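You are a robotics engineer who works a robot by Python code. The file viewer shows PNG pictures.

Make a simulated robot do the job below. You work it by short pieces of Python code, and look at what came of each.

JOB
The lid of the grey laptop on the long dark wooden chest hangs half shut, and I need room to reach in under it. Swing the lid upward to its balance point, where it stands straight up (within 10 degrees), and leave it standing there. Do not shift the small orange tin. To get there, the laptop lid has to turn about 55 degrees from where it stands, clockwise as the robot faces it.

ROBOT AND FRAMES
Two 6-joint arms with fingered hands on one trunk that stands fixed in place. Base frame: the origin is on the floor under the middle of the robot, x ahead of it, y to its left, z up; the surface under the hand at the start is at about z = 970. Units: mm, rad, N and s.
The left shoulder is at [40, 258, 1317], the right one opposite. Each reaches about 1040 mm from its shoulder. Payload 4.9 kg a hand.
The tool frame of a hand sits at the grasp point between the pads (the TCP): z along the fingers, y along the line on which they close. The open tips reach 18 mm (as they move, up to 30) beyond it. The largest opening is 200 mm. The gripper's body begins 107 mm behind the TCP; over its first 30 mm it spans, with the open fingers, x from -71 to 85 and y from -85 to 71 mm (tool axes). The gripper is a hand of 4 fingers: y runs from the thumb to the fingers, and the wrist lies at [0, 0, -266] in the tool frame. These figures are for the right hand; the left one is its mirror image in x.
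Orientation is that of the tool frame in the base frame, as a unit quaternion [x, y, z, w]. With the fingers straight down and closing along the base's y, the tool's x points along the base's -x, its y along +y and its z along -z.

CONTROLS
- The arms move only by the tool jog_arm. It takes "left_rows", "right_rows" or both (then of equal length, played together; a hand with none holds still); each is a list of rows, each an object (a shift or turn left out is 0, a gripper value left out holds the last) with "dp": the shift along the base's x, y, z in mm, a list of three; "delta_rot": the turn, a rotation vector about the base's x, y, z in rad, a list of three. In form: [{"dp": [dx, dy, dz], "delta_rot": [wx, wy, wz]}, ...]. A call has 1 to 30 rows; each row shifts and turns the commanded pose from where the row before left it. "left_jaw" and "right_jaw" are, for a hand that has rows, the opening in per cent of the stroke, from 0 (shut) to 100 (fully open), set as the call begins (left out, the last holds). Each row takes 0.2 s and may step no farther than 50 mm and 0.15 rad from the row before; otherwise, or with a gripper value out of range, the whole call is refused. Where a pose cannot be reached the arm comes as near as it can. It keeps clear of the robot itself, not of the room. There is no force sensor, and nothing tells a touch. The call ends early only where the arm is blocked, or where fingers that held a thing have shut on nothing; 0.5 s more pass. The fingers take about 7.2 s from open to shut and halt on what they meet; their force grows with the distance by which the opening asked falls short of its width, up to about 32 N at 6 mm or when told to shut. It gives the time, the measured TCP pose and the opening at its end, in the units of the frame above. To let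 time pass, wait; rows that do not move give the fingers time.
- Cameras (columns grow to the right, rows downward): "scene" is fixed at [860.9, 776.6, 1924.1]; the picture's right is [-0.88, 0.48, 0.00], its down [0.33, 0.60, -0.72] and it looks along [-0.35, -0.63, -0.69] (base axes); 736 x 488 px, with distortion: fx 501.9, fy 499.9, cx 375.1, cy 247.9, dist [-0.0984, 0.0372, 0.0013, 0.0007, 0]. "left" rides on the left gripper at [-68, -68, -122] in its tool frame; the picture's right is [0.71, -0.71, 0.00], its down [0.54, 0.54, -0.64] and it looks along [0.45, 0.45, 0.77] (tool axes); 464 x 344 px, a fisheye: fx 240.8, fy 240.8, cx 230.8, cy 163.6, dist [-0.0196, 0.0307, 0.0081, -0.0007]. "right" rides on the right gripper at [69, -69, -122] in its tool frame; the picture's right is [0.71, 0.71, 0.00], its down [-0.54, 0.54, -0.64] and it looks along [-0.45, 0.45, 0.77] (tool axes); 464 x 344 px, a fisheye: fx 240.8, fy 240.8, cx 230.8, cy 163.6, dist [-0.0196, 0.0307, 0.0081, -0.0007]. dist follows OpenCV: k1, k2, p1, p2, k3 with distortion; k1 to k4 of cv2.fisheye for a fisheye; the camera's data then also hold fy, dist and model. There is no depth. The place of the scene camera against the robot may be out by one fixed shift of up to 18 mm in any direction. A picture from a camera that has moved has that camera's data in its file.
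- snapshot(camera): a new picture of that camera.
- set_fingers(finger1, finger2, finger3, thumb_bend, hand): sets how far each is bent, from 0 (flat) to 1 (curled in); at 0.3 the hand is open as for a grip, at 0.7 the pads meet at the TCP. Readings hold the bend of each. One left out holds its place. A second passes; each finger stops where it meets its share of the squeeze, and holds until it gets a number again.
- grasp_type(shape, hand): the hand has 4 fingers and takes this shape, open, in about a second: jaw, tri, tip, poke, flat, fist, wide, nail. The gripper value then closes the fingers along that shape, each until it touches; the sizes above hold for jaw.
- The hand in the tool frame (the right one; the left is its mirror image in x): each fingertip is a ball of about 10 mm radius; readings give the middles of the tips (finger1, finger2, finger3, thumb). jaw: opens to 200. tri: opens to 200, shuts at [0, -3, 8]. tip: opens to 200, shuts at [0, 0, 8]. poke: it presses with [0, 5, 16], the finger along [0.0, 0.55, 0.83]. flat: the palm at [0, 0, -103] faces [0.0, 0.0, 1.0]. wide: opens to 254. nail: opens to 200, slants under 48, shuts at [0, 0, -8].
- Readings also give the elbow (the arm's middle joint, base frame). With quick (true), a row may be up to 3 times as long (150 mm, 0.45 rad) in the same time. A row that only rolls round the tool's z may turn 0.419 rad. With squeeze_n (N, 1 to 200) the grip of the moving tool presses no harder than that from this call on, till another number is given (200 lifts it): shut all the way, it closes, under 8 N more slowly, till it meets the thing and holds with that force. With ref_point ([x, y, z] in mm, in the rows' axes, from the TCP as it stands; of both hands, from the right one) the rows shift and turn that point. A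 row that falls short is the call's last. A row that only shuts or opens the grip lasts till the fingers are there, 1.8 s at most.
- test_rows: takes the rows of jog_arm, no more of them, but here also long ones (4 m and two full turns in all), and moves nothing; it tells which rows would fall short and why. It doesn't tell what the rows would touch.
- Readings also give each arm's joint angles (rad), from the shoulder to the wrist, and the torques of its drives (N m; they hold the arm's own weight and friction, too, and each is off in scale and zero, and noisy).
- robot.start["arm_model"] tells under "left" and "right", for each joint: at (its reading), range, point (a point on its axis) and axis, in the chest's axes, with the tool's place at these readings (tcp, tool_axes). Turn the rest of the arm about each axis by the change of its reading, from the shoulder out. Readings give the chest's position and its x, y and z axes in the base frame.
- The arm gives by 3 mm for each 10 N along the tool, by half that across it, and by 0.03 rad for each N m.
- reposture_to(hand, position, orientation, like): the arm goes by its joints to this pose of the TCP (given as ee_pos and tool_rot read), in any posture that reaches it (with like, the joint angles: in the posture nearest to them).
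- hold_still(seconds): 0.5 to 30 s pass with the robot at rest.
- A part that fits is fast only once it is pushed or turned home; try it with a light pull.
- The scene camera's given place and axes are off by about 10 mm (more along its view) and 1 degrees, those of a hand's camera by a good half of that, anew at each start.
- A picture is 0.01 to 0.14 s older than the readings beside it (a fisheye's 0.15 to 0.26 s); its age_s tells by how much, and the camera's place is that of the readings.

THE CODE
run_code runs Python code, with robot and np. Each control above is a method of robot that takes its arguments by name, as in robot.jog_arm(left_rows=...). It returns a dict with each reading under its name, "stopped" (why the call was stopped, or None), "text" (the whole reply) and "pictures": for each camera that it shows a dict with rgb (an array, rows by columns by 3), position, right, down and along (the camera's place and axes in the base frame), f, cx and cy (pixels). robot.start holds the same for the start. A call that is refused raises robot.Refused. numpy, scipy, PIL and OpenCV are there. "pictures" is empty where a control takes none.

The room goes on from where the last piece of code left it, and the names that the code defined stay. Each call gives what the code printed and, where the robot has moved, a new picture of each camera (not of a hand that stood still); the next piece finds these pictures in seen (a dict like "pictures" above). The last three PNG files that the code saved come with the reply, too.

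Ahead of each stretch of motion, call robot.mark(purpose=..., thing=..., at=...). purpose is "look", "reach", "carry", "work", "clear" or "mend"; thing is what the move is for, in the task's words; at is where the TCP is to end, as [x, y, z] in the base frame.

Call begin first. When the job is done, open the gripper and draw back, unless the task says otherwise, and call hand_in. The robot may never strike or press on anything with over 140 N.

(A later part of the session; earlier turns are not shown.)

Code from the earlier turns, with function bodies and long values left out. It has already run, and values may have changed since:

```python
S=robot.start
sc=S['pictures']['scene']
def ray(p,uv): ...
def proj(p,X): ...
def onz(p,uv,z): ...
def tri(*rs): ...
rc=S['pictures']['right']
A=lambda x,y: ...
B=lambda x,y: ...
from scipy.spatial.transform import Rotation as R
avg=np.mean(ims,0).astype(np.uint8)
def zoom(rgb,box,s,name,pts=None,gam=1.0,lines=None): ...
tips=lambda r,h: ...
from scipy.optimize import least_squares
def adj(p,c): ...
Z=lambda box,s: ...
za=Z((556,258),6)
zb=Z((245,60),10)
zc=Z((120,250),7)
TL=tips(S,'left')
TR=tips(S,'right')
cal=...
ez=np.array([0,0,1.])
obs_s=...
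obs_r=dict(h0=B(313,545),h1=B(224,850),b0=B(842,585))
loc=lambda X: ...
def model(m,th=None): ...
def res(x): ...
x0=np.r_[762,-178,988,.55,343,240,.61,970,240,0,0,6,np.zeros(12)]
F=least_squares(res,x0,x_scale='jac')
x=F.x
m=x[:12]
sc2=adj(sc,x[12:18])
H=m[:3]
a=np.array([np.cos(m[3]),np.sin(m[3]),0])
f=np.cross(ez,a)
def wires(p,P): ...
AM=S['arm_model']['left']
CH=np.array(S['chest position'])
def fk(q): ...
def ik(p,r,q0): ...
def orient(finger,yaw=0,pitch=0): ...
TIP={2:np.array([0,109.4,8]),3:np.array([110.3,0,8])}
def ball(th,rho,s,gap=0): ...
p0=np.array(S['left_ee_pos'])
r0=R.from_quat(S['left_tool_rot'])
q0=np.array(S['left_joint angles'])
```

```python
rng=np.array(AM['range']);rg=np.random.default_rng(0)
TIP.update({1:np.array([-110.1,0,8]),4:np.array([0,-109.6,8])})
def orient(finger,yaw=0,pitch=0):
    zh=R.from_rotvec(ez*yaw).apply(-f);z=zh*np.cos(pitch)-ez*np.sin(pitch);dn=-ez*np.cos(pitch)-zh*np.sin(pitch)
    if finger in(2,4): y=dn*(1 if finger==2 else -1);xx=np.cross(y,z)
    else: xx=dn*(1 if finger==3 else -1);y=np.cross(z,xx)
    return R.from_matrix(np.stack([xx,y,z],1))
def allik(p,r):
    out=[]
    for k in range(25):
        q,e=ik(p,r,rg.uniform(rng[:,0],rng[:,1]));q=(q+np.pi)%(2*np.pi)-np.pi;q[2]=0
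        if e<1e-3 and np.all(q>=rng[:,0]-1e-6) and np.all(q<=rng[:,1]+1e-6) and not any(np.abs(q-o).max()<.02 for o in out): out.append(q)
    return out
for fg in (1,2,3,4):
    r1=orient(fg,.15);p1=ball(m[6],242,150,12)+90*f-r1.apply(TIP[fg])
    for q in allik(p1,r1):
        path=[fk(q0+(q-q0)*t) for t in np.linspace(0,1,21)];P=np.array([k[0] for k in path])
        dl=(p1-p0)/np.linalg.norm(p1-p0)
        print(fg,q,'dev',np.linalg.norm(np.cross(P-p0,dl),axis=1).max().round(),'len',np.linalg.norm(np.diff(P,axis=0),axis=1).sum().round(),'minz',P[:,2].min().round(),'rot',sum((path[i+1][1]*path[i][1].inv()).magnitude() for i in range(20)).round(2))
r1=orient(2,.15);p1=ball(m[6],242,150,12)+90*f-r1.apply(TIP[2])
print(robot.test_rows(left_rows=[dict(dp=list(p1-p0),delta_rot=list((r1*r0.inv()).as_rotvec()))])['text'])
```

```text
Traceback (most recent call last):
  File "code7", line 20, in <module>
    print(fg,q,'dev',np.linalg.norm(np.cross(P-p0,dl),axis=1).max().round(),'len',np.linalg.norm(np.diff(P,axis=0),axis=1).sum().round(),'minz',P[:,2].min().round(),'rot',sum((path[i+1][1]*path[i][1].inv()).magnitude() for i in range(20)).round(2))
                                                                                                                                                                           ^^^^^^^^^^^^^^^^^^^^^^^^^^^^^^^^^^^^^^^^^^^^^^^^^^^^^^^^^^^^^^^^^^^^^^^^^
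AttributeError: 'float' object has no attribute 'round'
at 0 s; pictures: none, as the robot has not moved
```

```python
for fg in (1,2,3,4):
    r1=orient(fg,.15);p1=ball(m[6],242,150,12)+90*f-r1.apply(TIP[fg])
    for q in allik(p1,r1):
        path=[fk(q0+(q-q0)*t) for t in np.linspace(0,1,21)];P=np.array([k[0] for k in path])
        dl=(p1-p0)/np.linalg.norm(p1-p0)
        print(fg,q,'dev',np.linalg.norm(np.cross(P-p0,dl),axis=1).max().round(),'len',np.linalg.norm(np.diff(P,axis=0),axis=1).sum().round(),'minz',P[:,2].min().round(),'rot',round(sum((path[i+1][1]*path[i][1].inv()).magnitude() for i in range(20)),2))
r1=orient(2,.15);p1=ball(m[6],242,150,12)+90*f-r1.apply(TIP[2])
print(robot.test_rows(left_rows=[dict(dp=(p1-p0).tolist(),delta_rot=(r1*r0.inv()).as_rotvec().tolist())])['text'])
```

```text
1 [ 0.442  0.338  0.     1.773 -2.022  1.142  0.485] dev 261.0 len 876.0 minz 1071.0 rot 2.75
1 [ 0.442  0.338  0.     1.774  1.74  -1.141 -2.035] dev 253.0 len 963.0 minz 1194.0 rot 4.66
2 [ 0.441  0.337  0.     1.773  1.741 -1.141  2.676] dev 253.0 len 963.0 minz 1194.0 rot 7.85
2 [ 0.441  0.338  0.     1.773 -2.022  1.141 -1.087] dev 261.0 len 876.0 minz 1070.0 rot 1.71
3 [ 0.442  0.338  0.     1.774  1.74  -1.142  1.108] dev 253.0 len 963.0 minz 1195.0 rot 6.59
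3 [ 0.442  0.338  0.     1.774 -2.023  1.142 -2.656] dev 261.0 len 876.0 minz 1071.0 rot 1.84
4 [ 0.441  0.337  0.     1.774  1.741 -1.141 -0.465] dev 253.0 len 963.0 minz 1194.0 rot 5.5
4 [ 0.441  0.338  0.     1.773 -2.022  1.141  2.055] dev 261.0 len 876.0 minz 1070.0 rot 4.14
left hand would fall short: row 1 (row 1: joint 2 at its end (1 is at the shoulder); short by 71.0 mm and 0.192 rad; another posture of the arm reaches the last pose)
left fingertips at the last pose, as now bent (base frame): [[818.0, 224.0, 1223.0], [733.0, 154.0, 1113.0], [648.0, 84.0, 1223.0], [733.0, 154.0, 1333.0]]
at 0 s; pictures: scene
```

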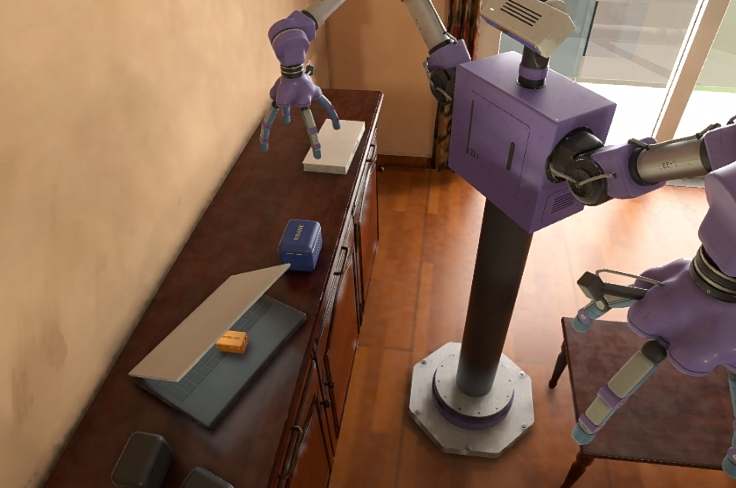

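```python
r1=orient(2,.15);qd=np.array([0.441,0.338,0,1.773,-2.022,1.141,-1.087])
pc=ball(m[6],242,150,12)-r1.apply(TIP[2]);print(pc)
for df in (120,170,220,280):
  for dz in (20,50,90):
    p1=pc-df*r1.apply([0,0,1])+dz*ez;q,e=ik(p1,r1,qd)
    path=[fk(q0+(q-q0)*t) for t in np.linspace(0,1,21)];P=np.array([k[0] for k in path]);dl=(p1-p0)/np.linalg.norm(p1-p0)
    print(df,dz,p1.round(),q,'dev',np.linalg.norm(np.cross(P-p0,dl),axis=1).max().round(),'len',np.linalg.norm(np.diff(P,axis=0),axis=1).sum().round(),'low',P[P[:,2].argmin()].round())
p1=pc-170*r1.apply([0,0,1])+50*ez;q,e=ik(p1,r1,qd)
for t in np.linspace(0,1,11):
    k=fk(q0+(q-q0)*t);print(k[0].round(),k[1].apply([0,0,1]),k[2][3].round(),k[2][5].round())
for th in (35,60,90):
    q,e=ik(ball(np.radians(th),237,150)-r1.apply(TIP[2]),r1,q);print('  th',th,q,round(e,4),fk(q)[2][3])
```

```text
[ 773.248   83.504 1223.003]
120 20 [ 697.  176. 1243.] [ 0.397  0.446  0.     1.874 -1.953  1.097 -0.993] dev 252.0 len 836.0 low [ 610.  474. 1087.]
120 50 [ 697.  176. 1273.] [ 0.45   0.454  0.     1.886 -1.989  1.127 -0.933] dev 252.0 len 833.0 low [ 614.  475. 1104.]
120 90 [ 697.  176. 1313.] [ 0.527  0.459  0.     1.893 -2.037  1.176 -0.863] dev 251.0 len 830.0 low [ 618.  478. 1127.]
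170 20 [ 665.  215. 1243.] [ 0.296  0.67  -0.     1.939 -1.693  0.948 -0.98 ] dev 224.0 len 753.0 low [ 613.  442. 1111.]
170 50 [ 665.  215. 1273.] [ 0.35   0.684  0.     1.951 -1.727  0.972 -0.909] dev 224.0 len 749.0 low [ 601.  479. 1128.]
170 90 [ 665.  215. 1313.] [ 0.431  0.693 -0.     1.958 -1.778  1.019 -0.826] dev 223.0 len 745.0 low [ 605.  483. 1152.]
220 20 [ 633.  253. 1243.] [ 0.148  0.974  0.     1.987 -1.253  0.724 -1.095] dev 184.0 len 654.0 low [ 599.  440. 1143.]
220 50 [ 633.  253. 1273.] [ 0.199  1.004  0.     1.999 -1.278  0.73  -1.013] dev 185.0 len 648.0 low [ 591.  473. 1162.]
220 90 [ 633.  253. 1313.] [ 0.283  1.021  0.     2.006 -1.337  0.764 -0.904] dev 186.0 len 643.0 low [ 595.  479. 1186.]
280 20 [ 595.  300. 1243.] [-0.192  1.571 -0.     1.977  0.1    0.604 -2.099] dev 72.0 len 470.0 low [ 565.  394. 1235.]
280 50 [ 595.  300. 1273.] [-0.116  1.571 -0.     1.977  0.005  0.593 -1.951] dev 81.0 len 470.0 low [ 562.  424. 1247.]
280 90 [ 595.  300. 1313.] [-0.011  1.571 -0.     1.977 -0.135  0.587 -1.743] dev 94.0 len 474.0 low [ 567.  437. 1264.]
[ 432.  662. 1406.] [ 0.001  0.    -1.   ] [  67.  541. 1561.] [ 432.  662. 1672.]
[ 447.  673. 1338.] [ 0.05  -0.062 -0.997] [  62.  576. 1514.] [ 434.  690. 1603.]
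[ 470.  666. 1273.] [ 0.114 -0.134 -0.984] [  60.  603. 1462.] [ 440.  701. 1535.]
[ 499.  640. 1216.] [ 0.191 -0.216 -0.957] [  62.  622. 1406.] [ 448.  698. 1470.]
[ 532.  599. 1170.] [ 0.278 -0.308 -0.91 ] [  68.  631. 1349.] [ 459.  681. 1412.]
[ 567.  544. 1140.] [ 0.367 -0.407 -0.836] [  78.  630. 1291.] [ 470.  652. 1362.]
[ 601.  479. 1128.] [ 0.454 -0.509 -0.731] [  91.  620. 1235.] [ 481.  614. 1323.]
[ 631.  409. 1136.] [ 0.531 -0.606 -0.593] [ 108.  601. 1182.] [ 490.  570. 1294.]
[ 653.  338. 1165.] [ 0.59  -0.689 -0.421] [ 127.  573. 1134.] [ 496.  521. 1277.]
[ 665.  271. 1211.] [ 0.627 -0.747 -0.221] [ 148.  537. 1092.] [ 499.  470. 1270.]
[ 665.  215. 1273.] [ 0.635 -0.772 -0.   ] [ 169.  494. 1057.] [ 497.  420. 1273.]
  th 35 [ 0.577  0.053  0.     1.625 -2.303  1.21  -1.144] 0.0 [ 270.059  278.197 1022.867]
  th 60 [ 0.771 -0.097  0.     1.496 -2.498  1.241 -1.085] 0.0 [ 321.638  222.371 1073.722]
  th 90 [ 0.999 -0.254 -0.     1.143 -2.549  1.074 -1.098] 0.0 [ 360.832  164.635 1149.431]
at 0 s; pictures: none, as the robot has not moved
```

```python
p1=pc-215*r1.apply([0,0,1])+45*ez;q1,e=ik(p1,r1,qd);print(p1,q1,e)
robot.mark(purpose='reach',thing='lid of the grey laptop',at=p1.tolist())
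try:
    o=robot.reposture_to(hand='left',position=p1.tolist(),orientation=r1.as_quat().tolist(),like=q1.tolist());print(o['text'])
except robot.Refused as ex: print('refused',ex)
```

```text
[ 636.672  249.552 1268.003] [ 0.209  0.961 -0.     1.994 -1.336  0.757 -1.002] 4.324538690525515e-06
time_s: 6.5
left_ee_pos: [635.4, 249.1, 1268.9]
left_tool_rot: [-0.238, 0.668, -0.664, 0.238]
left_grip_width: 200.0
left_shape: jaw
left_bend: [0.3, 0.3, 0.3, 0.3]
left_fingertips: [[-110.1, -0.4, 7.9], [-0.4, 109.4, 8.1], [110.3, 0.0, 8.1], [0.3, -109.6, 7.6]]
left_joint angles: [-0.429, 2.173, 0.0, 1.997, -1.648, -0.88, 0.766]
left_joint torques: [15.52, 19.02, 0.4, -5.08, 0.35, -1.62, 0.16]
left_elbow: [158.2, 567.1, 1496.2]
right_ee_pos: [444.0, -406.2, 1201.0]
right_tool_rot: [0.0, 1.0, 0.0, 0.0]
right_grip_width: 199.7
right_shape: jaw
right_bend: [0.3, 0.3, 0.3, 0.3]
right_fingertips: [[108.1, 0.1, 8.5], [0.4, 108.9, 8.3], [-108.5, 0.3, 8.5], [-0.2, -110.4, 7.7]]
right_joint angles: [-0.024, 2.395, 0.0, 2.054, -1.222, 1.419, 1.511]
right_joint torques: [9.73, 12.43, 0.43, -7.1, -0.23, 0.11, -0.03]
right_elbow: [78.9, -510.4, 1591.1]
chest position: [-0.6, 0.1, 1317.3]
chest axes: [[1.0, 0.0, -0.0001], [0.0, 1.0, 0.0001], [0.0001, -0.0001, 1.0]]
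at 6 s; pictures: scene, left
```

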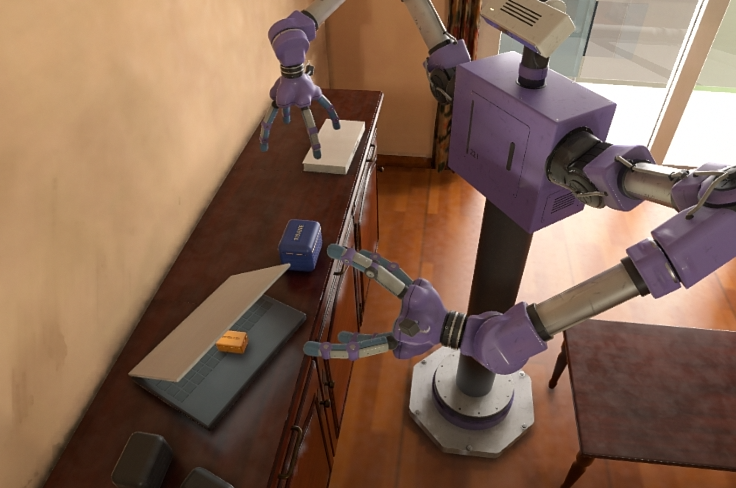

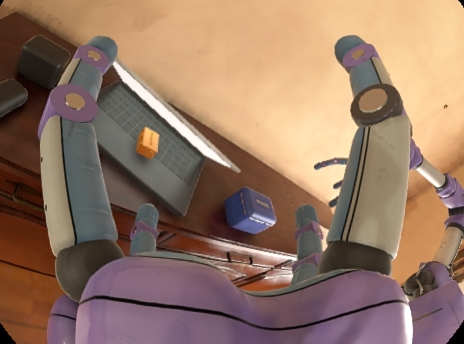

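```python
qa=np.array(o['left_joint angles']);pa=np.array(o['left_ee_pos']);oa=o;seen1=dict(seen)
W_=[pc]+[ball(np.radians(t),237,150)-r1.apply(TIP[2]) for t in (35,50,70,90)]
rows=[];pp=pa
for w in W_: rows.append(dict(dp=(w-pp).tolist()));pp=w
print(robot.test_rows(left_rows=rows)['text'])
def ev(qs,q):
    path=[fk(qs+(q-qs)*t) for t in np.linspace(0,1,31)];P=np.array([k[0] for k in path]);d=P[-1]-P[0]
    tt=np.clip((P-P[0])@d/max(d@d,1e-6),0,1);dev=np.linalg.norm(P-P[0]-tt[:,None]*d,axis=1).max()
    T=np.concatenate([k[0]+k[1].apply(np.array(list(TIP.values()))) for k in path])
    return dict(dev=round(dev),len=round(np.linalg.norm(np.diff(P,axis=0),axis=1).sum()),sink=round(min(P[0,2],P[-1,2])-P[:,2].min()),tipz=round(T[:,2].min()),tipf=round(((T-H)@f).min()),rot=round(sum((path[i+1][1]*path[i][1].inv()).magnitude() for i in range(30)),2))
print('done path',ev(q0,qa),'asked',ev(q0,q1))
for df,dz in[(215,45),(190,40),(160,35),(120,25),(80,20)]:
    p=pc-df*r1.apply([0,0,1])+dz*ez
    for q in allik(p,r1): print(df,dz,q,ev(qa,q))
zoom(seen['left']['rgb'],(80,40,290,250),6,'a.png',None,.7,wires(seen['left'],model(m)))
zoom(seen['scene']['rgb'],(290,230,460,380),7,'b.png',proj(sc2,tips(o,'left')),.7)
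```

```text
left hand would fall short: row 1, 2, 3, 4, 5 (row 1: joint 2 at its end (1 is at the shoulder); short by 154.0 mm and 0.0 rad; another posture of the arm reaches the last pose)
left fingertips at the last pose, as now bent (base frame): [[968.0, -25.0, 1340.0], [883.0, -95.0, 1230.0], [798.0, -165.0, 1340.0], [883.0, -95.0, 1450.0]]
done path {'dev': 242, 'len': 765, 'sink': 13, 'tipz': 1154, 'tipf': 408, 'rot': 2.91} asked {'dev': 191, 'len': 661, 'sink': 113, 'tipz': 1072, 'tipf': 408, 'rot': 1.73}
215 45 [ 0.209  0.961  0.     1.994  2.198 -0.756  2.532] {'dev': 328, 'len': 842, 'sink': 125, 'tipz': 1042, 'tipf': 408, 'rot': 6.38}
215 45 [ 0.209  0.961  0.     1.994 -1.336  0.757 -1.002] {'dev': 149, 'len': 322, 'sink': 27, 'tipz': 1131, 'tipf': 408, 'rot': 1.01}
215 45 [-0.438  2.181  0.     1.994  1.043  0.892 -2.852] {'dev': 197, 'len': 526, 'sink': 168, 'tipz': 1011, 'tipf': 401, 'rot': 2.01}
215 45 [-0.438  2.181  0.     1.994 -1.629 -0.892  0.759] {'dev': 0, 'len': 2, 'sink': 0, 'tipz': 1159, 'tipf': 408, 'rot': 0.0}
190 40 [-0.523  2.35   0.     1.969 -1.407 -1.034  0.727] {'dev': 0, 'len': 26, 'sink': 0, 'tipz': 1154, 'tipf': 383, 'rot': 0.01}
190 40 [ 0.28   0.792  0.     1.969 -1.572  0.88  -0.948] {'dev': 157, 'len': 352, 'sink': 28, 'tipz': 1125, 'tipf': 383, 'rot': 1.03}
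190 40 [-0.523  2.35   0.     1.969  1.181  1.034 -2.969] {'dev': 211, 'len': 574, 'sink': 183, 'tipz': 997, 'tipf': 380, 'rot': 2.2}
190 40 [ 0.28   0.792  0.     1.969  2.031 -0.88   2.656] {'dev': 348, 'len': 905, 'sink': 123, 'tipz': 1038, 'tipf': 383, 'rot': 6.39}
160 35 [ 0.345  0.628  0.     1.934 -1.771  0.995 -0.942] {'dev': 167, 'len': 396, 'sink': 32, 'tipz': 1116, 'tipf': 353, 'rot': 1.07}
160 35 [-0.599  2.514  0.     1.934 -1.213 -1.161  0.734] {'dev': 2, 'len': 57, 'sink': 0, 'tipz': 1149, 'tipf': 353, 'rot': 0.02}
160 35 [ 0.344  0.627  0.     1.934  1.901 -0.995  2.73 ] {'dev': 368, 'len': 981, 'sink': 126, 'tipz': 1030, 'tipf': 353, 'rot': 6.41}
120 25 [ 0.405  0.447  0.     1.877  1.779 -1.102  2.755] {'dev': 391, 'len': 1081, 'sink': 136, 'tipz': 1011, 'tipf': 314, 'rot': 6.42}
120 25 [ 0.405  0.448  0.     1.877 -1.959  1.102 -0.983] {'dev': 184, 'len': 466, 'sink': 39, 'tipz': 1099, 'tipf': 314, 'rot': 1.14}
80 20 [ 0.463  0.302  0.     1.811  1.68  -1.171  2.752] {'dev': 413, 'len': 1175, 'sink': 148, 'tipz': 995, 'tipf': 274, 'rot': 6.43}
80 20 [ 0.463  0.302  0.     1.811 -2.101  1.171 -1.03 ] {'dev': 202, 'len': 541, 'sink': 48, 'tipz': 1085, 'tipf': 274, 'rot': 1.23}
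at 6 s; pictures: scene, a.png, b.png
```

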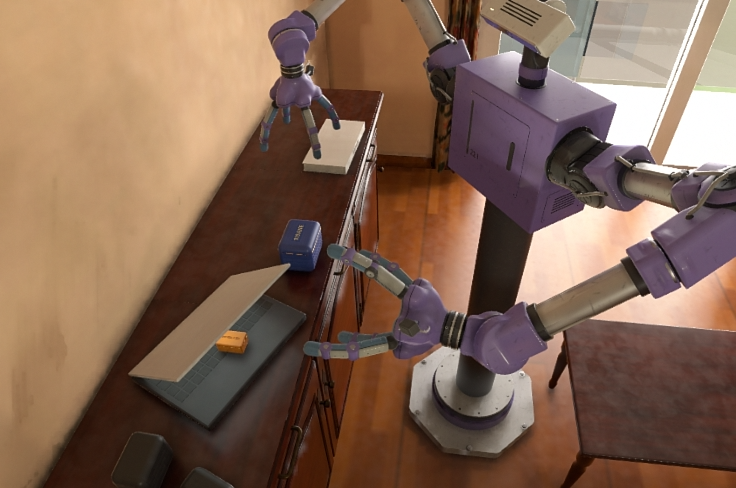

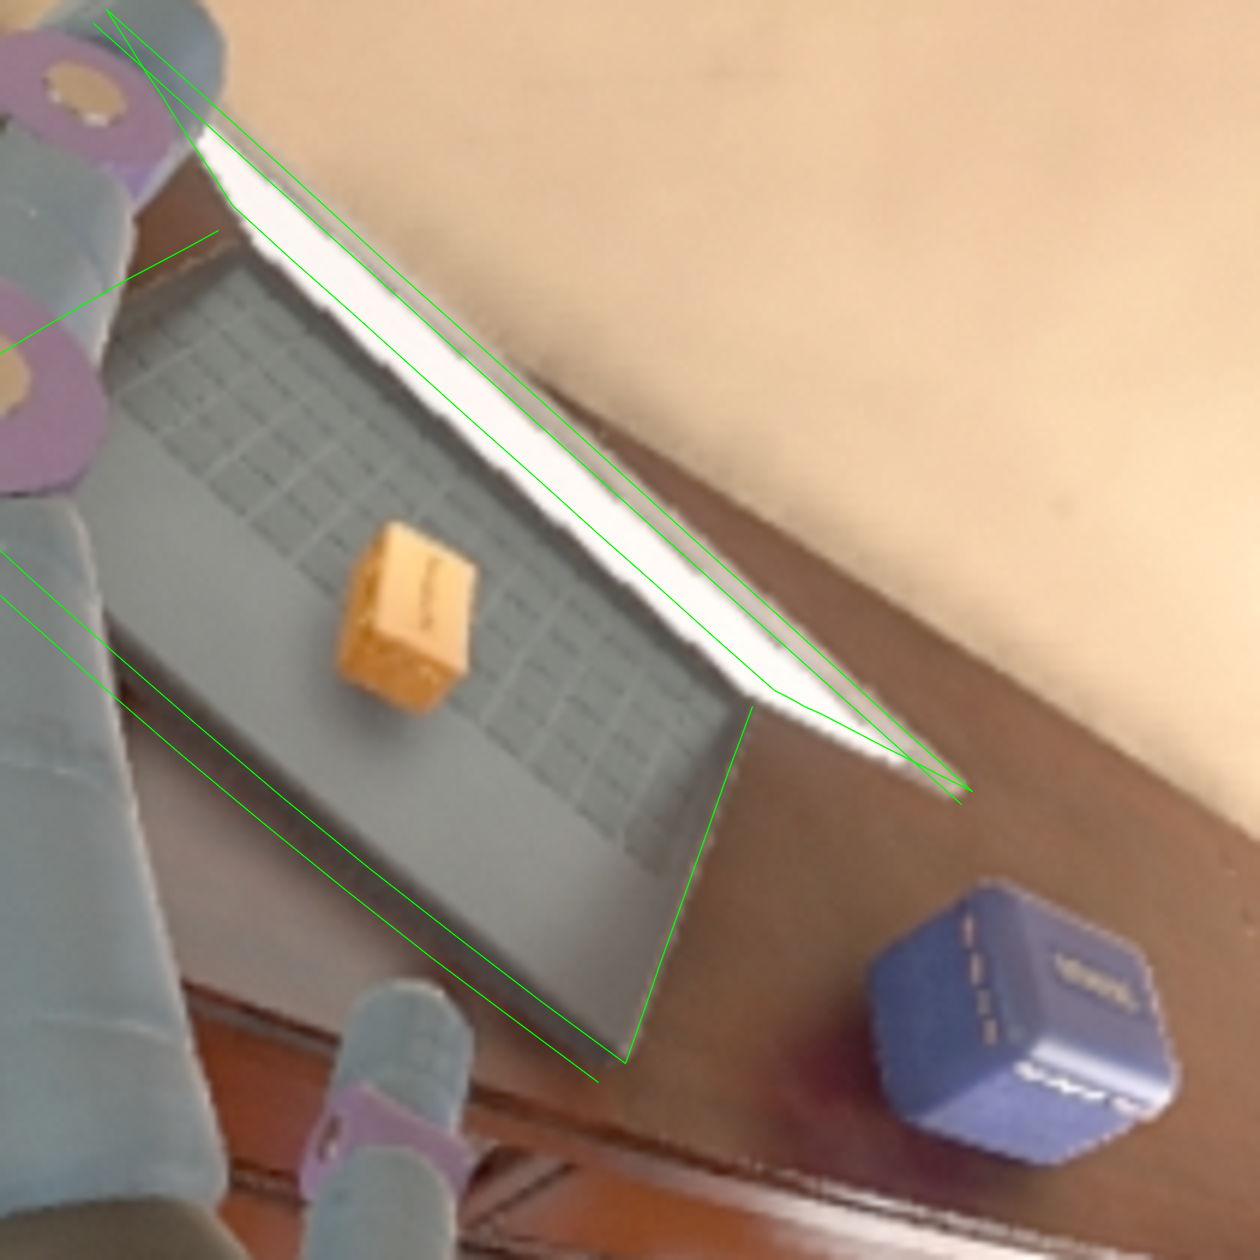

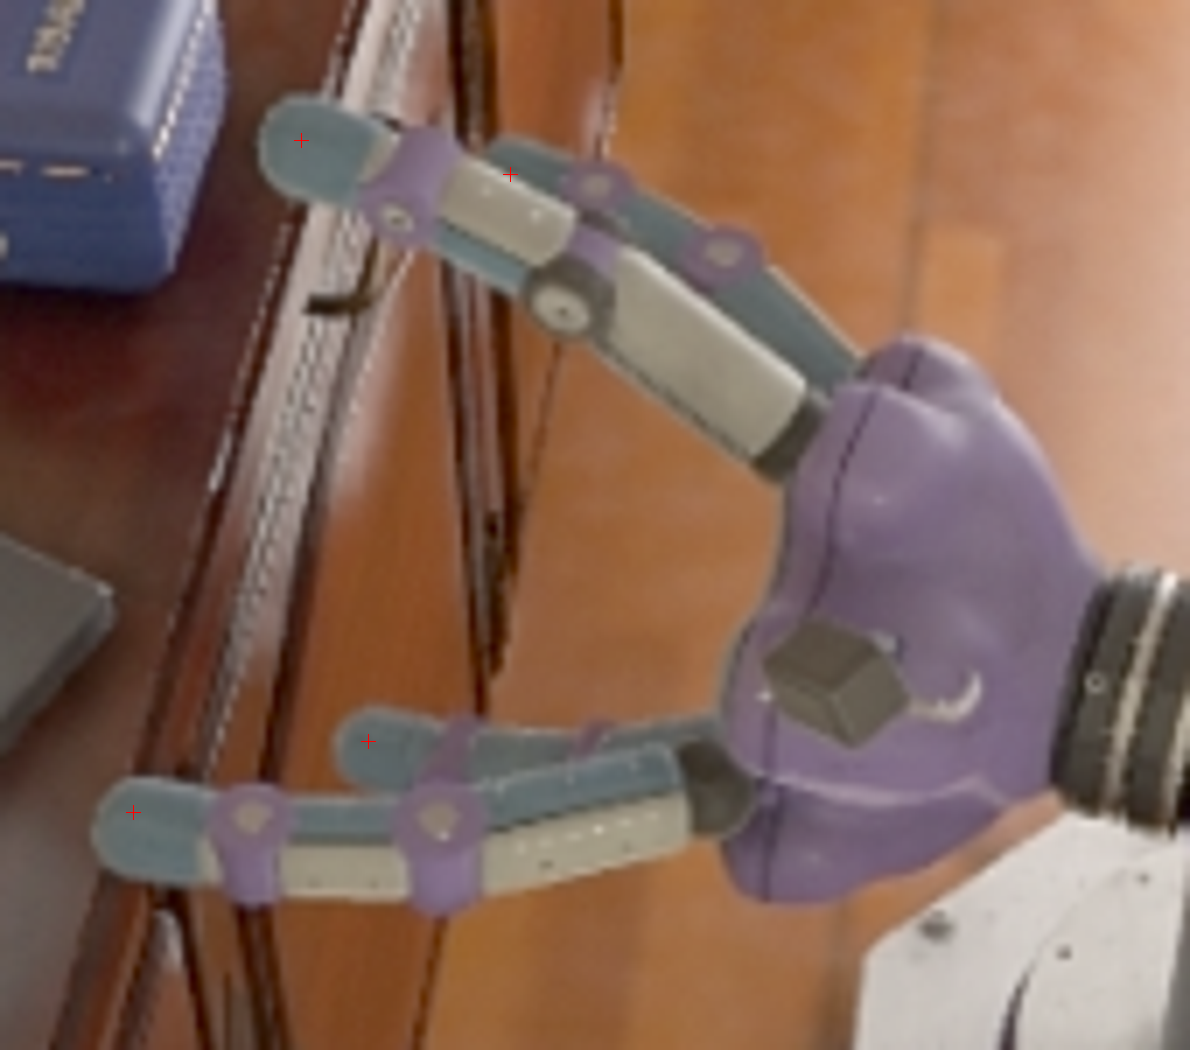

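```python
p2=pc-128*r1.apply([0,0,1])+25*ez;q2,e=ik(p2,r1,qd);print(p2,q2,ev(qa,q2))
robot.mark(purpose='reach',thing='lid of the grey laptop',at=p2.tolist())
try:
    o=robot.reposture_to(hand='left',position=p2.tolist(),orientation=r1.as_quat().tolist(),like=q2.tolist());print(o['text'])
except robot.Refused as ex: print('refused',ex)
```

```text
[ 691.937  182.36  1248.003] [ 0.391  0.48   0.     1.888 -1.923  1.082 -0.977] {'dev': 181, 'len': 452, 'sink': 38, 'tipz': 1101, 'tipf': 322, 'rot': 1.13}
refused it found no way there; nothing moved
at 6 s; pictures: scene
```

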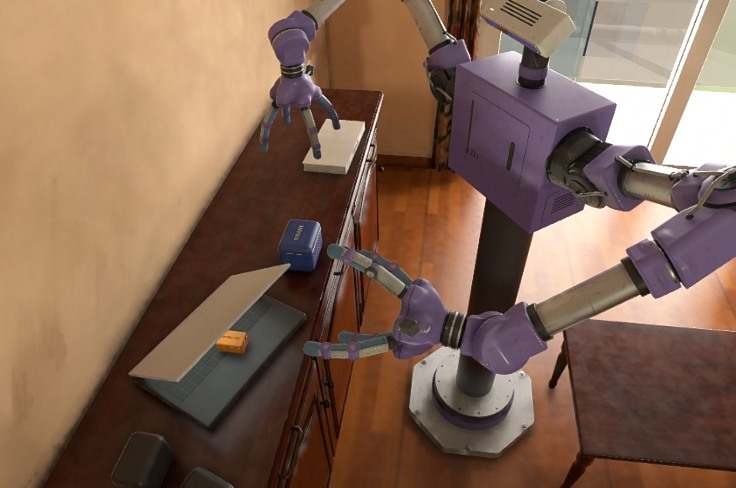

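```python
for t in np.linspace(0,1,11):
    k=fk(qa+(q2-qa)*t);print(k[0].round(),k[1].apply([0,0,1]),k[2][3].round(),k[2][5].round())
for yaw in (.15,0,-.2):
  for pitch in (0,.15):
    rr=orient(2,yaw,pitch)
    for df,dz in [(200,45),(170,45),(145,45),(145,80),(145,10)]:
        p=pc-df*r1.apply([0,0,1])+dz*ez;q,e=ik(p,rr,qd)
        print(yaw,pitch,df,dz,q,round(e,3),ev(qa,q))
```

```text
[ 635.  249. 1269.] [ 0.633 -0.774 -0.003] [ 157.  566. 1496.] [ 467.  455. 1270.]
[ 660.  304. 1281.] [ 0.754 -0.656  0.03 ] [ 123.  597. 1453.] [ 459.  479. 1274.]
[ 676.  353. 1283.] [ 0.839 -0.542  0.045] [  96.  619. 1403.] [ 453.  496. 1272.]
[ 687.  390. 1276.] [ 0.894 -0.446  0.04 ] [  78.  630. 1346.] [ 449.  508. 1265.]
[ 695.  411. 1261.] [ 0.924 -0.381  0.016] [  69.  630. 1286.] [ 449.  513. 1257.]
[ 702.  415. 1242.] [ 0.934 -0.357 -0.017] [  70.  620. 1226.] [ 453.  510. 1247.]
[ 707.  399. 1224.] [ 0.925 -0.377 -0.05 ] [  81.  600. 1170.] [ 462.  499. 1238.]
[ 712.  365. 1213.] [ 0.896 -0.439 -0.072] [ 101.  570. 1119.] [ 474.  482. 1232.]
[ 713.  314. 1211.] [ 0.842 -0.535 -0.073] [ 129.  531. 1076.] [ 489.  457. 1231.]
[ 707.  252. 1223.] [ 0.757 -0.652 -0.049] [ 161.  484. 1044.] [ 506.  425. 1236.]
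[ 692.  182. 1248.] [ 0.635 -0.772 -0.   ] [ 196.  431. 1024.] [ 523.  388. 1248.]
0.15 0 200 45 [ 0.26   0.857 -0.     1.98  -1.492  0.836 -0.954] 0.0 {'dev': 153, 'len': 337, 'sink': 28, 'tipz': 1131, 'tipf': 393, 'rot': 1.02}
0.15 0 170 45 [ 0.34   0.683  0.     1.95  -1.721  0.967 -0.921] 0.0 {'dev': 162, 'len': 377, 'sink': 32, 'tipz': 1126, 'tipf': 363, 'rot': 1.05}
0.15 0 145 45 [ 0.394  0.56   0.     1.919 -1.865  1.054 -0.925] 0.0 {'dev': 171, 'len': 415, 'sink': 37, 'tipz': 1121, 'tipf': 338, 'rot': 1.09}
0.15 0 145 80 [ 0.462  0.567  0.     1.927 -1.908  1.094 -0.856] 0.0 {'dev': 169, 'len': 406, 'sink': 10, 'tipz': 1149, 'tipf': 338, 'rot': 1.08}
0.15 0 145 10 [ 0.333  0.546 -0.     1.903 -1.824  1.023 -1.003] 0.0 {'dev': 177, 'len': 433, 'sink': 32, 'tipz': 1092, 'tipf': 338, 'rot': 1.11}
0.15 0.15 200 45 [ 0.35   0.852  0.     1.986 -1.728  1.039 -0.821] 0.0 {'dev': 152, 'len': 331, 'sink': 22, 'tipz': 1137, 'tipf': 393, 'rot': 1.02}
0.15 0.15 170 45 [ 0.427  0.676  0.     1.954 -1.934  1.179 -0.83 ] 0.0 {'dev': 163, 'len': 376, 'sink': 28, 'tipz': 1131, 'tipf': 363, 'rot': 1.07}
0.15 0.15 145 45 [ 0.477  0.554 -0.     1.923 -2.069  1.268 -0.855] 0.0 {'dev': 173, 'len': 417, 'sink': 34, 'tipz': 1125, 'tipf': 339, 'rot': 1.12}
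0.15 0.15 145 80 [ 0.552  0.552  0.     1.921 -2.105  1.325 -0.813] 0.0 {'dev': 175, 'len': 416, 'sink': 9, 'tipz': 1151, 'tipf': 339, 'rot': 1.13}
0.15 0.15 145 10 [ 0.409  0.548 -0.     1.917 -2.037  1.218 -0.907] 0.0 {'dev': 175, 'len': 426, 'sink': 27, 'tipz': 1097, 'tipf': 339, 'rot': 1.12}
0 0 200 45 [ 0.355  0.781  0.     1.849 -1.448  1.095 -1.169] 0.0 {'dev': 193, 'len': 430, 'sink': 42, 'tipz': 1117, 'tipf': 408, 'rot': 1.33}
0 0 170 45 [ 0.422  0.645 -0.     1.818 -1.625  1.176 -1.139] 0.0 {'dev': 202, 'len': 468, 'sink': 45, 'tipz': 1114, 'tipf': 380, 'rot': 1.35}
0 0 145 45 [ 0.471  0.544  0.     1.788 -1.747  1.232 -1.135] 0.0 {'dev': 210, 'len': 505, 'sink': 49, 'tipz': 1110, 'tipf': 355, 'rot': 1.38}
0 0 145 80 [ 0.534  0.55   0.     1.796 -1.78   1.258 -1.068] 0.0 {'dev': 208, 'len': 496, 'sink': 22, 'tipz': 1138, 'tipf': 355, 'rot': 1.37}
0 0 145 10 [ 0.414  0.533  0.     1.772 -1.719  1.214 -1.208] 0.0 {'dev': 216, 'len': 522, 'sink': 44, 'tipz': 1080, 'tipf': 355, 'rot': 1.41}
0 0.15 200 45 [ 0.437  0.777  0.     1.856 -1.668  1.263 -1.06 ] 0.0 {'dev': 192, 'len': 424, 'sink': 34, 'tipz': 1125, 'tipf': 393, 'rot': 1.32}
0 0.15 170 45 [ 0.502  0.64   0.     1.824 -1.836  1.353 -1.056] 0.0 {'dev': 202, 'len': 465, 'sink': 39, 'tipz': 1120, 'tipf': 363, 'rot': 1.36}
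0 0.15 145 45 [ 0.548  0.539  0.     1.794 -1.954  1.413 -1.066] 0.0 {'dev': 211, 'len': 504, 'sink': 44, 'tipz': 1115, 'tipf': 339, 'rot': 1.4}
0 0.15 145 80 [ 0.618  0.538  0.     1.792 -1.986  1.456 -1.019] 0.0 {'dev': 213, 'len': 502, 'sink': 18, 'tipz': 1142, 'tipf': 339, 'rot': 1.41}
0 0.15 145 10 [ 0.483  0.534 -0.     1.787 -1.926  1.376 -1.12 ] 0.0 {'dev': 214, 'len': 514, 'sink': 38, 'tipz': 1087, 'tipf': 339, 'rot': 1.41}
-0.2 0 200 45 [ 0.499  0.669 -0.     1.657 -1.516  1.464 -1.389] 0.0 {'dev': 247, 'len': 557, 'sink': 62, 'tipz': 1098, 'tipf': 388, 'rot': 1.74}
-0.2 0 170 45 [ 0.553  0.568 -0.     1.624 -1.637  1.503 -1.377] 0.0 {'dev': 256, 'len': 598, 'sink': 66, 'tipz': 1094, 'tipf': 358, 'rot': 1.77}
-0.2 0 145 45 [ 0.594  0.492  0.     1.591 -1.727  1.53  -1.377] 0.0 {'dev': 265, 'len': 636, 'sink': 70, 'tipz': 1090, 'tipf': 333, 'rot': 1.8}
-0.2 0 145 80 [ 0.652  0.496  0.     1.598 -1.745  1.543 -1.315] 0.0 {'dev': 263, 'len': 627, 'sink': 42, 'tipz': 1119, 'tipf': 333, 'rot': 1.78}
-0.2 0 145 10 [ 0.542  0.483  0.     1.575 -1.713  1.524 -1.443] 0.0 {'dev': 271, 'len': 653, 'sink': 64, 'tipz': 1061, 'tipf': 333, 'rot': 1.82}
-0.2 0.15 200 45 [ 0.572  0.667 -0.     1.666 -1.714  1.602 -1.327] 0.0 {'dev': 247, 'len': 554, 'sink': 55, 'tipz': 1107, 'tipf': 388, 'rot': 1.74}
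-0.2 0.15 170 45 [ 0.623  0.565  0.     1.632 -1.835  1.647 -1.327] 0.0 {'dev': 257, 'len': 596, 'sink': 60, 'tipz': 1101, 'tipf': 358, 'rot': 1.77}
-0.2 0.15 145 45 [ 0.663  0.488  0.     1.599 -1.925  1.677 -1.334] 0.0 {'dev': 267, 'len': 636, 'sink': 64, 'tipz': 1097, 'tipf': 333, 'rot': 1.81}
-0.2 0.15 145 80 [ 0.727  0.487 -0.     1.597 -1.948  1.705 -1.287] 0.0 {'dev': 267, 'len': 634, 'sink': 38, 'tipz': 1124, 'tipf': 333, 'rot': 1.81}
-0.2 0.15 145 10 [ 0.604  0.484 -0.     1.592 -1.908  1.653 -1.387] 0.0 {'dev': 270, 'len': 646, 'sink': 58, 'tipz': 1069, 'tipf': 333, 'rot': 1.82}
at 6 s; pictures: none, as the robot has not moved
```

```python
for yaw,pitch,df,dz in [(.25,.05,140,70),(.35,.1,140,90),(.45,.15,145,130)]:
    rr=orient(2,yaw,pitch);p2=pc-df*r1.apply([0,0,1])+dz*ez;q2,e=ik(p2,rr,qd);print(p2,q2,ev(qa,q2),fk(q2)[2][3])
    robot.mark(purpose='reach',thing='lid of the grey laptop',at=p2.tolist())
    try:
        o=robot.reposture_to(hand='left',position=p2.tolist(),orientation=rr.as_quat().tolist(),like=q2.tolist());print(o['text']);break
    except robot.Refused as ex: print('refused',ex)
```

```text
[ 684.315  191.628 1293.003] [ 0.442  0.531  0.     1.999 -2.126  1.105 -0.71 ] {'dev': 147, 'len': 364, 'sink': 14, 'tipz': 1146, 'tipf': 323, 'rot': 0.92} [ 206.436  447.378 1040.44 ]
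refused it found no way there; nothing moved
[ 684.315  191.628 1313.003] [ 0.491  0.49   0.     2.066 -2.38   1.22  -0.56 ] {'dev': 130, 'len': 327, 'sink': 0, 'tipz': 1159, 'tipf': 313, 'rot': 0.81} [ 223.556  433.905 1042.438]
refused it found no way there; nothing moved
[ 681.138  195.489 1353.003] [ 0.605  0.43  -0.     2.113 -2.642  1.439 -0.478] {'dev': 127, 'len': 317, 'sink': 0, 'tipz': 1160, 'tipf': 308, 'rot': 0.79} [ 259.054  414.085 1056.963]
refused it found no way there; nothing moved
at 6 s; pictures: scene
```

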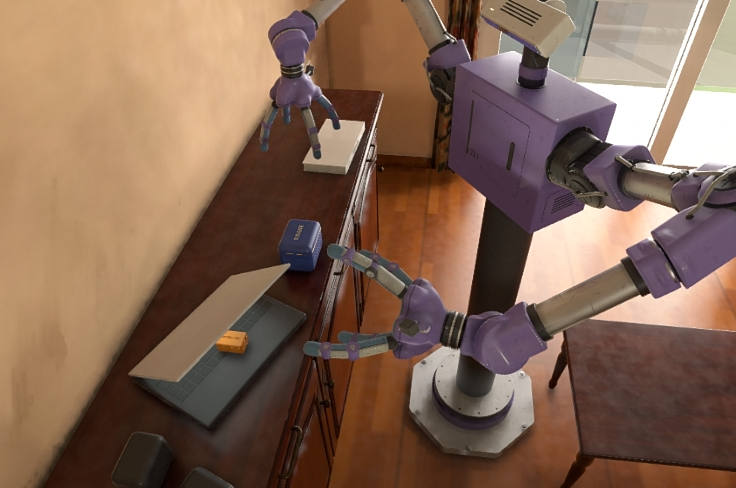

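```python
ra=R.from_quat(oa['left_tool_rot'])
def mkrows(poses,p,r):
    rows=[]
    for P,Q in poses:
        rows.append(dict(dp=(P-p).tolist(),delta_rot=(Q*r.inv()).as_rotvec().tolist()));p,r=P,Q
    return rows
qa2,_=ik(p1,r1,qa)
for yaw,pitch,df,dz in [(.15,0,140,25),(.3,0,140,25),(.3,.1,140,50),(.4,0,100,10)]:
    rr=orient(2,yaw,pitch);p2=pc-df*r1.apply([0,0,1])+dz*ez;q2,e=ik(p2,rr,qd)
    poses=[fk(qa2+(q2-qa2)*t)[:2] for t in np.linspace(0,1,21)[1:]]
    poses+=[(p2+(pc-p2)*t,rr) for t in (.25,.5,.75,1)]
    print(yaw,pitch,df,dz,q2,ev(qa2,q2));print(robot.test_rows(left_rows=mkrows(poses,p1,r1))['text'])
```

```text
0.15 0 140 25 [ 0.368  0.531 -0.     1.905 -1.867  1.05  -0.97 ] {'dev': 176, 'len': 434, 'sink': 36, 'tipz': 1103, 'tipf': 334, 'rot': 1.11}
every row is in reach
left fingertips at the last pose, as now bent (base frame): [[863.0, 148.0, 1223.0], [778.0, 78.0, 1113.0], [693.0, 8.0, 1223.0], [778.0, 78.0, 1333.0]]
0.3 0 140 25 [ 0.308  0.504  0.     2.019 -2.092  0.939 -0.742] {'dev': 139, 'len': 353, 'sink': 28, 'tipz': 1110, 'tipf': 318, 'rot': 0.83}
every row is in reach
left fingertips at the last pose, as now bent (base frame): [[852.0, 160.0, 1223.0], [779.0, 78.0, 1113.0], [705.0, -3.0, 1223.0], [779.0, 78.0, 1333.0]]
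0.3 0.1 140 50 [ 0.414  0.511 -0.     2.033 -2.247  1.138 -0.658] {'dev': 138, 'len': 346, 'sink': 28, 'tipz': 1131, 'tipf': 318, 'rot': 0.85}
every row is in reach
left fingertips at the last pose, as now bent (base frame): [[853.0, 160.0, 1222.0], [771.0, 86.0, 1113.0], [706.0, -3.0, 1222.0], [787.0, 71.0, 1332.0]]
0.4 0 100 10 [ 0.322  0.26  -0.     2.015 -2.416  1.008 -0.733] {'dev': 142, 'len': 394, 'sink': 35, 'tipz': 1089, 'tipf': 268, 'rot': 0.8}
every row is in reach
left fingertips at the last pose, as now bent (base frame): [[845.0, 167.0, 1223.0], [780.0, 79.0, 1113.0], [715.0, -10.0, 1223.0], [780.0, 79.0, 1333.0]]
at 6 s; pictures: scene
```

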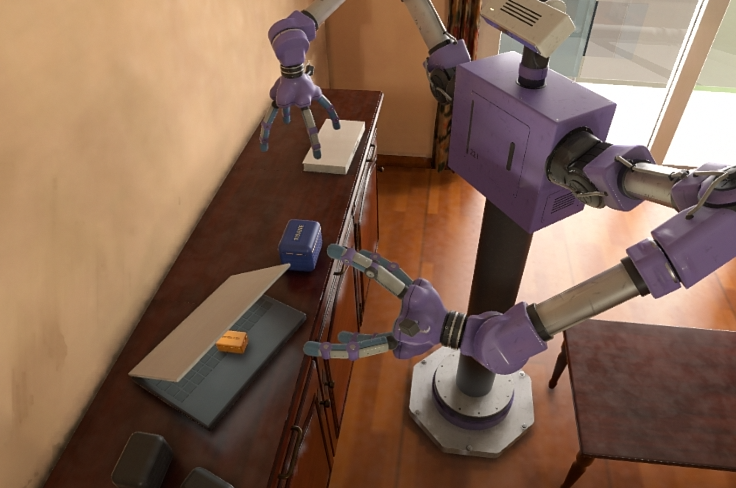

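```python
# refine the fit with the left camera and the new fingertip sightings
lc=seen1['left'];zl=Z((80,40),6);zd=Z((290,230),7);T1=tips(oa,'left')
cal2=cal[:-1]+[(T1[0],zd(143,829)),(T1[1],zd(376,748)),(T1[3],zd(310,146))]
obs_l=dict(e0=zl(969,789),i0=zl(955,802),b0=zl(625,1058),r0=zl(757,706),r1=zl(232,243))
def res(x):
    m=x[:12];c=x[12:18];d=x[18:24];g=x[24:30];P=model(m);s=adj(sc,c);r=adj(rc,d);l=adj(lc,g);o=[]
    for X,uv in cal2:o+=list((proj(s,X)[0]-uv)/1.0)
    for k,uv in obs_s.items():o+=list((proj(s,P[k])[0]-uv)/.6)
    for k,uv in obs_r.items():o+=list((proj(r,P[k])[0]-uv)/1.)
    for k,uv in obs_l.items():o+=list((proj(l,P[k])[0]-uv)/(.6 if k[0]!='r' else 1.5))
    o+=list(c[:3]/12)+list(c[3:]/.015)+list(d[:3]/5)+list(d[3:]/.01)+list(g[:3]/5)+list(g[3:]/.01)+[(m[7]-970)/5,m[9]/8,m[10]/8,(m[11]-6)/2]
    return np.array(o)
F=least_squares(res,np.r_[x[:24],np.zeros(6)],x_scale='jac');x=F.x;print(x,np.abs(F.fun).max(),np.degrees(x[6]))
m=x[:12];sc2=adj(sc,x[12:18]);H=m[:3];a=np.array([np.cos(m[3]),np.sin(m[3]),0]);f=np.cross(ez,a)
lc2=adj(lc,x[24:30]);print('tin top',loc(tri(ray(sc2,zc(780,614)),ray(lc2,zl(427,595)))[0]))
rw=orient(2,.25,0);rho0=m[5]-22;SS=155
pc=ball(m[6],rho0,SS,12)-rw.apply(TIP[2]);p2=pc-95*rw.apply([0,0,1])+12*ez;q2,e=ik(p2,rw,qd);print(pc,p2,q2)
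ts=np.linspace(0,1,21);idx=[0,1,3,4,5,6]
def qpath(c,ts):
    C=np.zeros((2,7));C[:,idx]=c.reshape(2,6)
    return qa2+np.outer(ts,q2-qa2)+np.outer(np.sin(np.pi*ts),C[0])+np.outer(np.sin(2*np.pi*ts),C[1])
def cost(c):
    Q=qpath(c,ts);K=[fk(q) for q in Q]
    return np.r_[np.diff([k[0] for k in K],axis=0).ravel(),np.concatenate([200*(K[i+1][1]*K[i][1].inv()).as_rotvec() for i in range(len(K)-1)]),120*np.diff(Q,axis=0).ravel()]
cc=least_squares(cost,np.zeros(12)).x
Q=qpath(cc,ts);K=[fk(q) for q in Q]
for q,k in list(zip(Q,K))[::2]:print(q,k[0].round(),k[1].apply([0,0,1]),loc(k[0]+k[1].apply(TIP[2])).round(),k[2][3].round())
poses=[k[:2] for k in K[1:]]
arc=[(pc,rw)]+[(ball(np.radians(t),rho0,SS)-rw.apply(TIP[2]),rw) for t in (35,45,55,65,75,85,93)]
print(robot.test_rows(left_rows=mkrows(poses+arc,p1,r1))['text'])
E=[k[2][3] for k in K];q=q2
for P,r_ in arc: q,e=ik(P,r_,q);E.append(fk(q)[2][3])
print(q)
zoom(S['pictures']['left']['rgb'],(0,0,464,344),2,'a.png',proj(S['pictures']['left'],E))
zoom(seen1['scene']['rgb'],(0,0,736,488),2,'b.png',proj(sc2,E))
```

```text
[ 759.18  -185.106  993.207    0.533  340.362  264.669    0.605  968.474
  233.51     8.312    1.861    5.281  -12.097   -2.75    -7.075   -0.015
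   -0.02    -0.009   -0.889   -1.227    0.797    0.002    0.005   -0.002
   -2.313    2.72     4.242    0.001   -0.002    0.003] 1.4438647488195215 34.683334523813784
tin top [157.516 145.461  24.685]
[ 779.186   81.981 1222.604] [ 712.148  149.293 1234.604] [ 0.386  0.297  0.     1.912 -2.198  1.084 -0.912]
[-0.438  2.181  0.     1.994 -1.629 -0.892  0.759] [ 637.  250. 1268.] [ 0.635 -0.772 -0.   ] [117. 429. 165.] [ 160.  564. 1497.]
[-0.352  2.015  0.     2.08  -1.683 -0.676  0.604] [ 627.  255. 1265.] [ 0.697 -0.717  0.003] [112. 438. 163.] [ 125.  595. 1457.]
[-0.266  1.835  0.     2.155 -1.735 -0.453  0.439] [ 618.  254. 1263.] [ 0.74  -0.672  0.004] [104. 442. 161.] [  97.  619. 1403.]
[-0.18   1.632  0.     2.209 -1.785 -0.221  0.262] [ 612.  251. 1262.] [ 0.772 -0.636  0.007] [ 98. 443. 160.] [  76.  631. 1334.]
[-0.095  1.406  0.     2.237 -1.834  0.018  0.071] [ 612.  247. 1261.] [ 0.793 -0.609  0.011] [ 96. 439. 158.] [  66.  626. 1253.]
[-0.011  1.171  0.     2.236 -1.884  0.254 -0.125] [ 618.  241. 1258.] [ 0.801 -0.598  0.015] [ 97. 429. 155.] [  71.  602. 1172.]
[ 0.072  0.942  0.     2.207 -1.936  0.474 -0.316] [ 629.  230. 1253.] [ 0.796 -0.605  0.02 ] [100. 413. 151.] [  88.  560. 1101.]
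[ 0.153  0.736  0.     2.154 -1.994  0.668 -0.493] [ 645.  214. 1249.] [ 0.78  -0.625  0.024] [105. 390. 147.] [ 114.  509. 1049.]
[ 0.232  0.563  0.     2.083 -2.057  0.831 -0.649] [ 666.  196. 1244.] [ 0.759 -0.651  0.023] [114. 364. 142.] [ 144.  457. 1018.]
[ 0.309  0.421  0.     2.    -2.126  0.966 -0.787] [ 689.  175. 1239.] [ 0.736 -0.677  0.015] [124. 336. 137.] [ 174.  411. 1003.]
[ 0.386  0.297  0.     1.912 -2.198  1.084 -0.912] [ 712.  149. 1235.] [ 0.706 -0.709  0.   ] [131. 304. 132.] [204. 368. 999.]
every row is in reach
left fingertips at the last pose, as now bent (base frame): [[972.0, -31.0, 1346.0], [894.0, -109.0, 1236.0], [816.0, -186.0, 1345.0], [894.0, -109.0, 1456.0]]
[ 1.001 -0.309  0.     1.141 -2.67   0.974 -0.991]
at 6 s; pictures: scene, a.png, b.png
```

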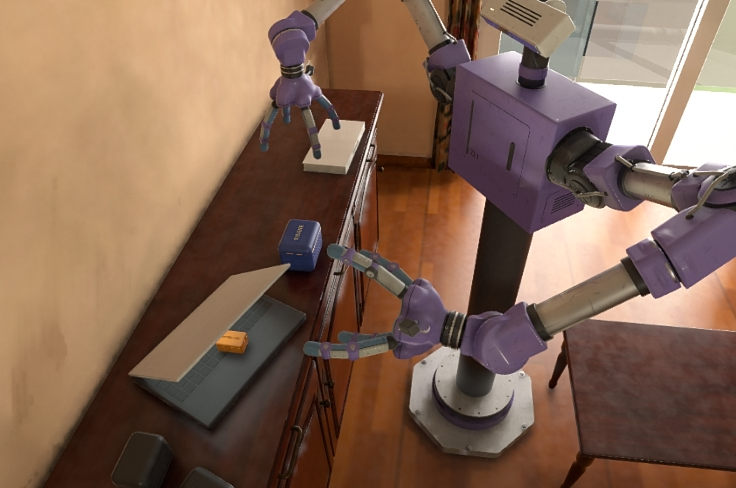

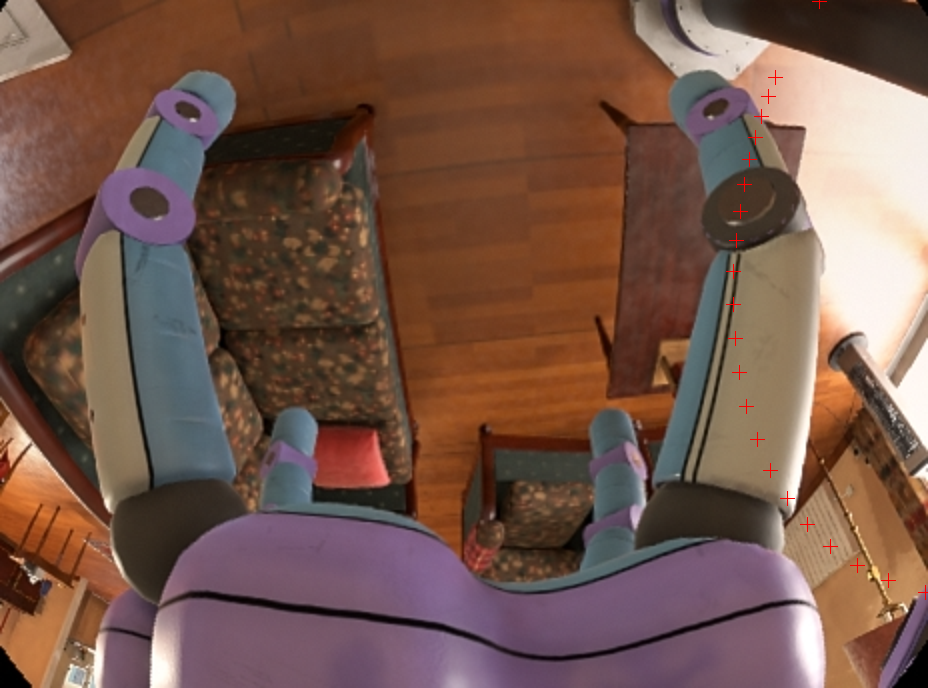

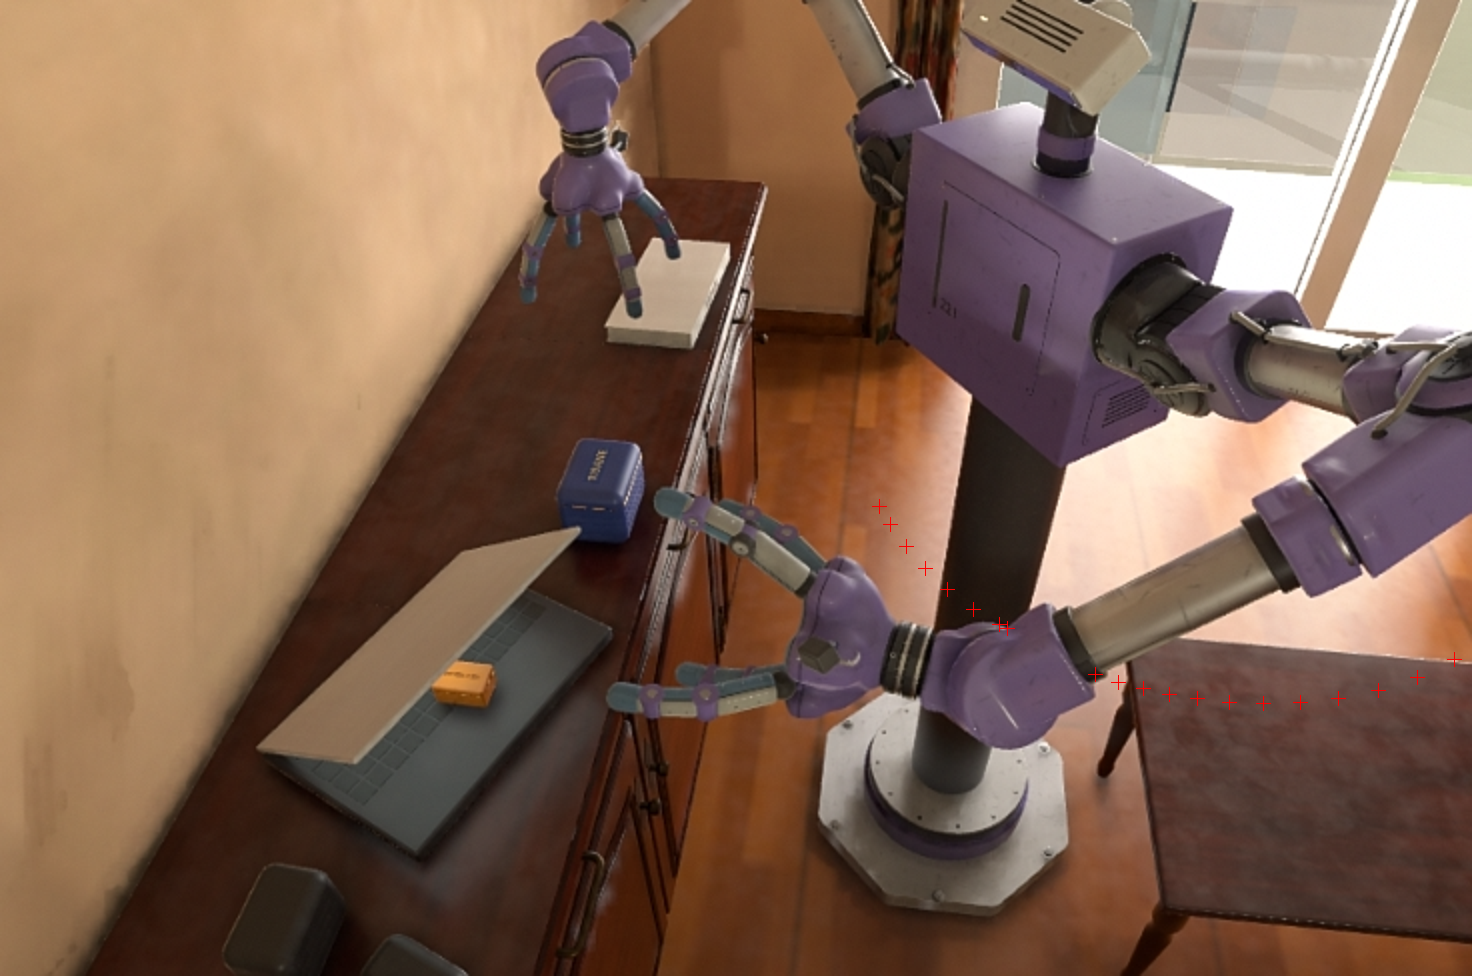

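```python
robot.mark(purpose='reach',thing='lid of the grey laptop',at=p2.tolist())
o=robot.jog_arm(left_rows=mkrows(poses,p1,r1));print(o['text']);print(p2,q2,loc(tips(o,'left')[1]))
```

```text
time_s: 10.9
left_ee_pos: [710.1, 149.8, 1234.5]
left_tool_rot: [0.27, -0.654, 0.655, -0.268]
left_grip_width: 200.0
left_shape: jaw
left_bend: [0.3, 0.3, 0.3, 0.3]
left_fingertips: [[-110.1, -0.4, 7.9], [-0.4, 109.4, 8.1], [110.3, 0.0, 8.1], [0.3, -109.6, 7.6]]
left_joint angles: [0.386, 0.298, 0.0, 1.915, -2.197, 1.087, -0.908]
left_joint torques: [18.94, 5.39, 0.69, 15.51, 0.55, -1.47, 0.18]
left_elbow: [202.0, 369.3, 1001.4]
right_ee_pos: [443.6, -406.0, 1201.2]
right_tool_rot: [0.0, 1.0, -0.001, 0.0]
right_grip_width: 199.7
right_shape: jaw
right_bend: [0.3, 0.3, 0.3, 0.3]
right_fingertips: [[108.1, 0.1, 8.5], [0.4, 108.9, 8.3], [-108.5, 0.3, 8.5], [-0.2, -110.4, 7.7]]
right_joint angles: [-0.024, 2.396, 0.0, 2.054, -1.222, 1.419, 1.511]
right_joint torques: [9.63, 12.23, 0.45, -7.31, -0.27, 0.09, 0.0]
right_elbow: [79.5, -511.0, 1589.8]
left joints allow a turn about the tool's z of: [2.094, -3.84]
chest position: [-1.0, 0.4, 1317.3]
chest axes: [[1.0, 0.0001, 0.0002], [-0.0001, 1.0, -0.0001], [-0.0002, 0.0001, 1.0]]
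[ 712.148  149.293 1234.604] [ 0.386  0.297  0.     1.912 -2.198  1.084 -0.912] [130.048 305.477 131.895]
at 11 s; pictures: scene, left
```

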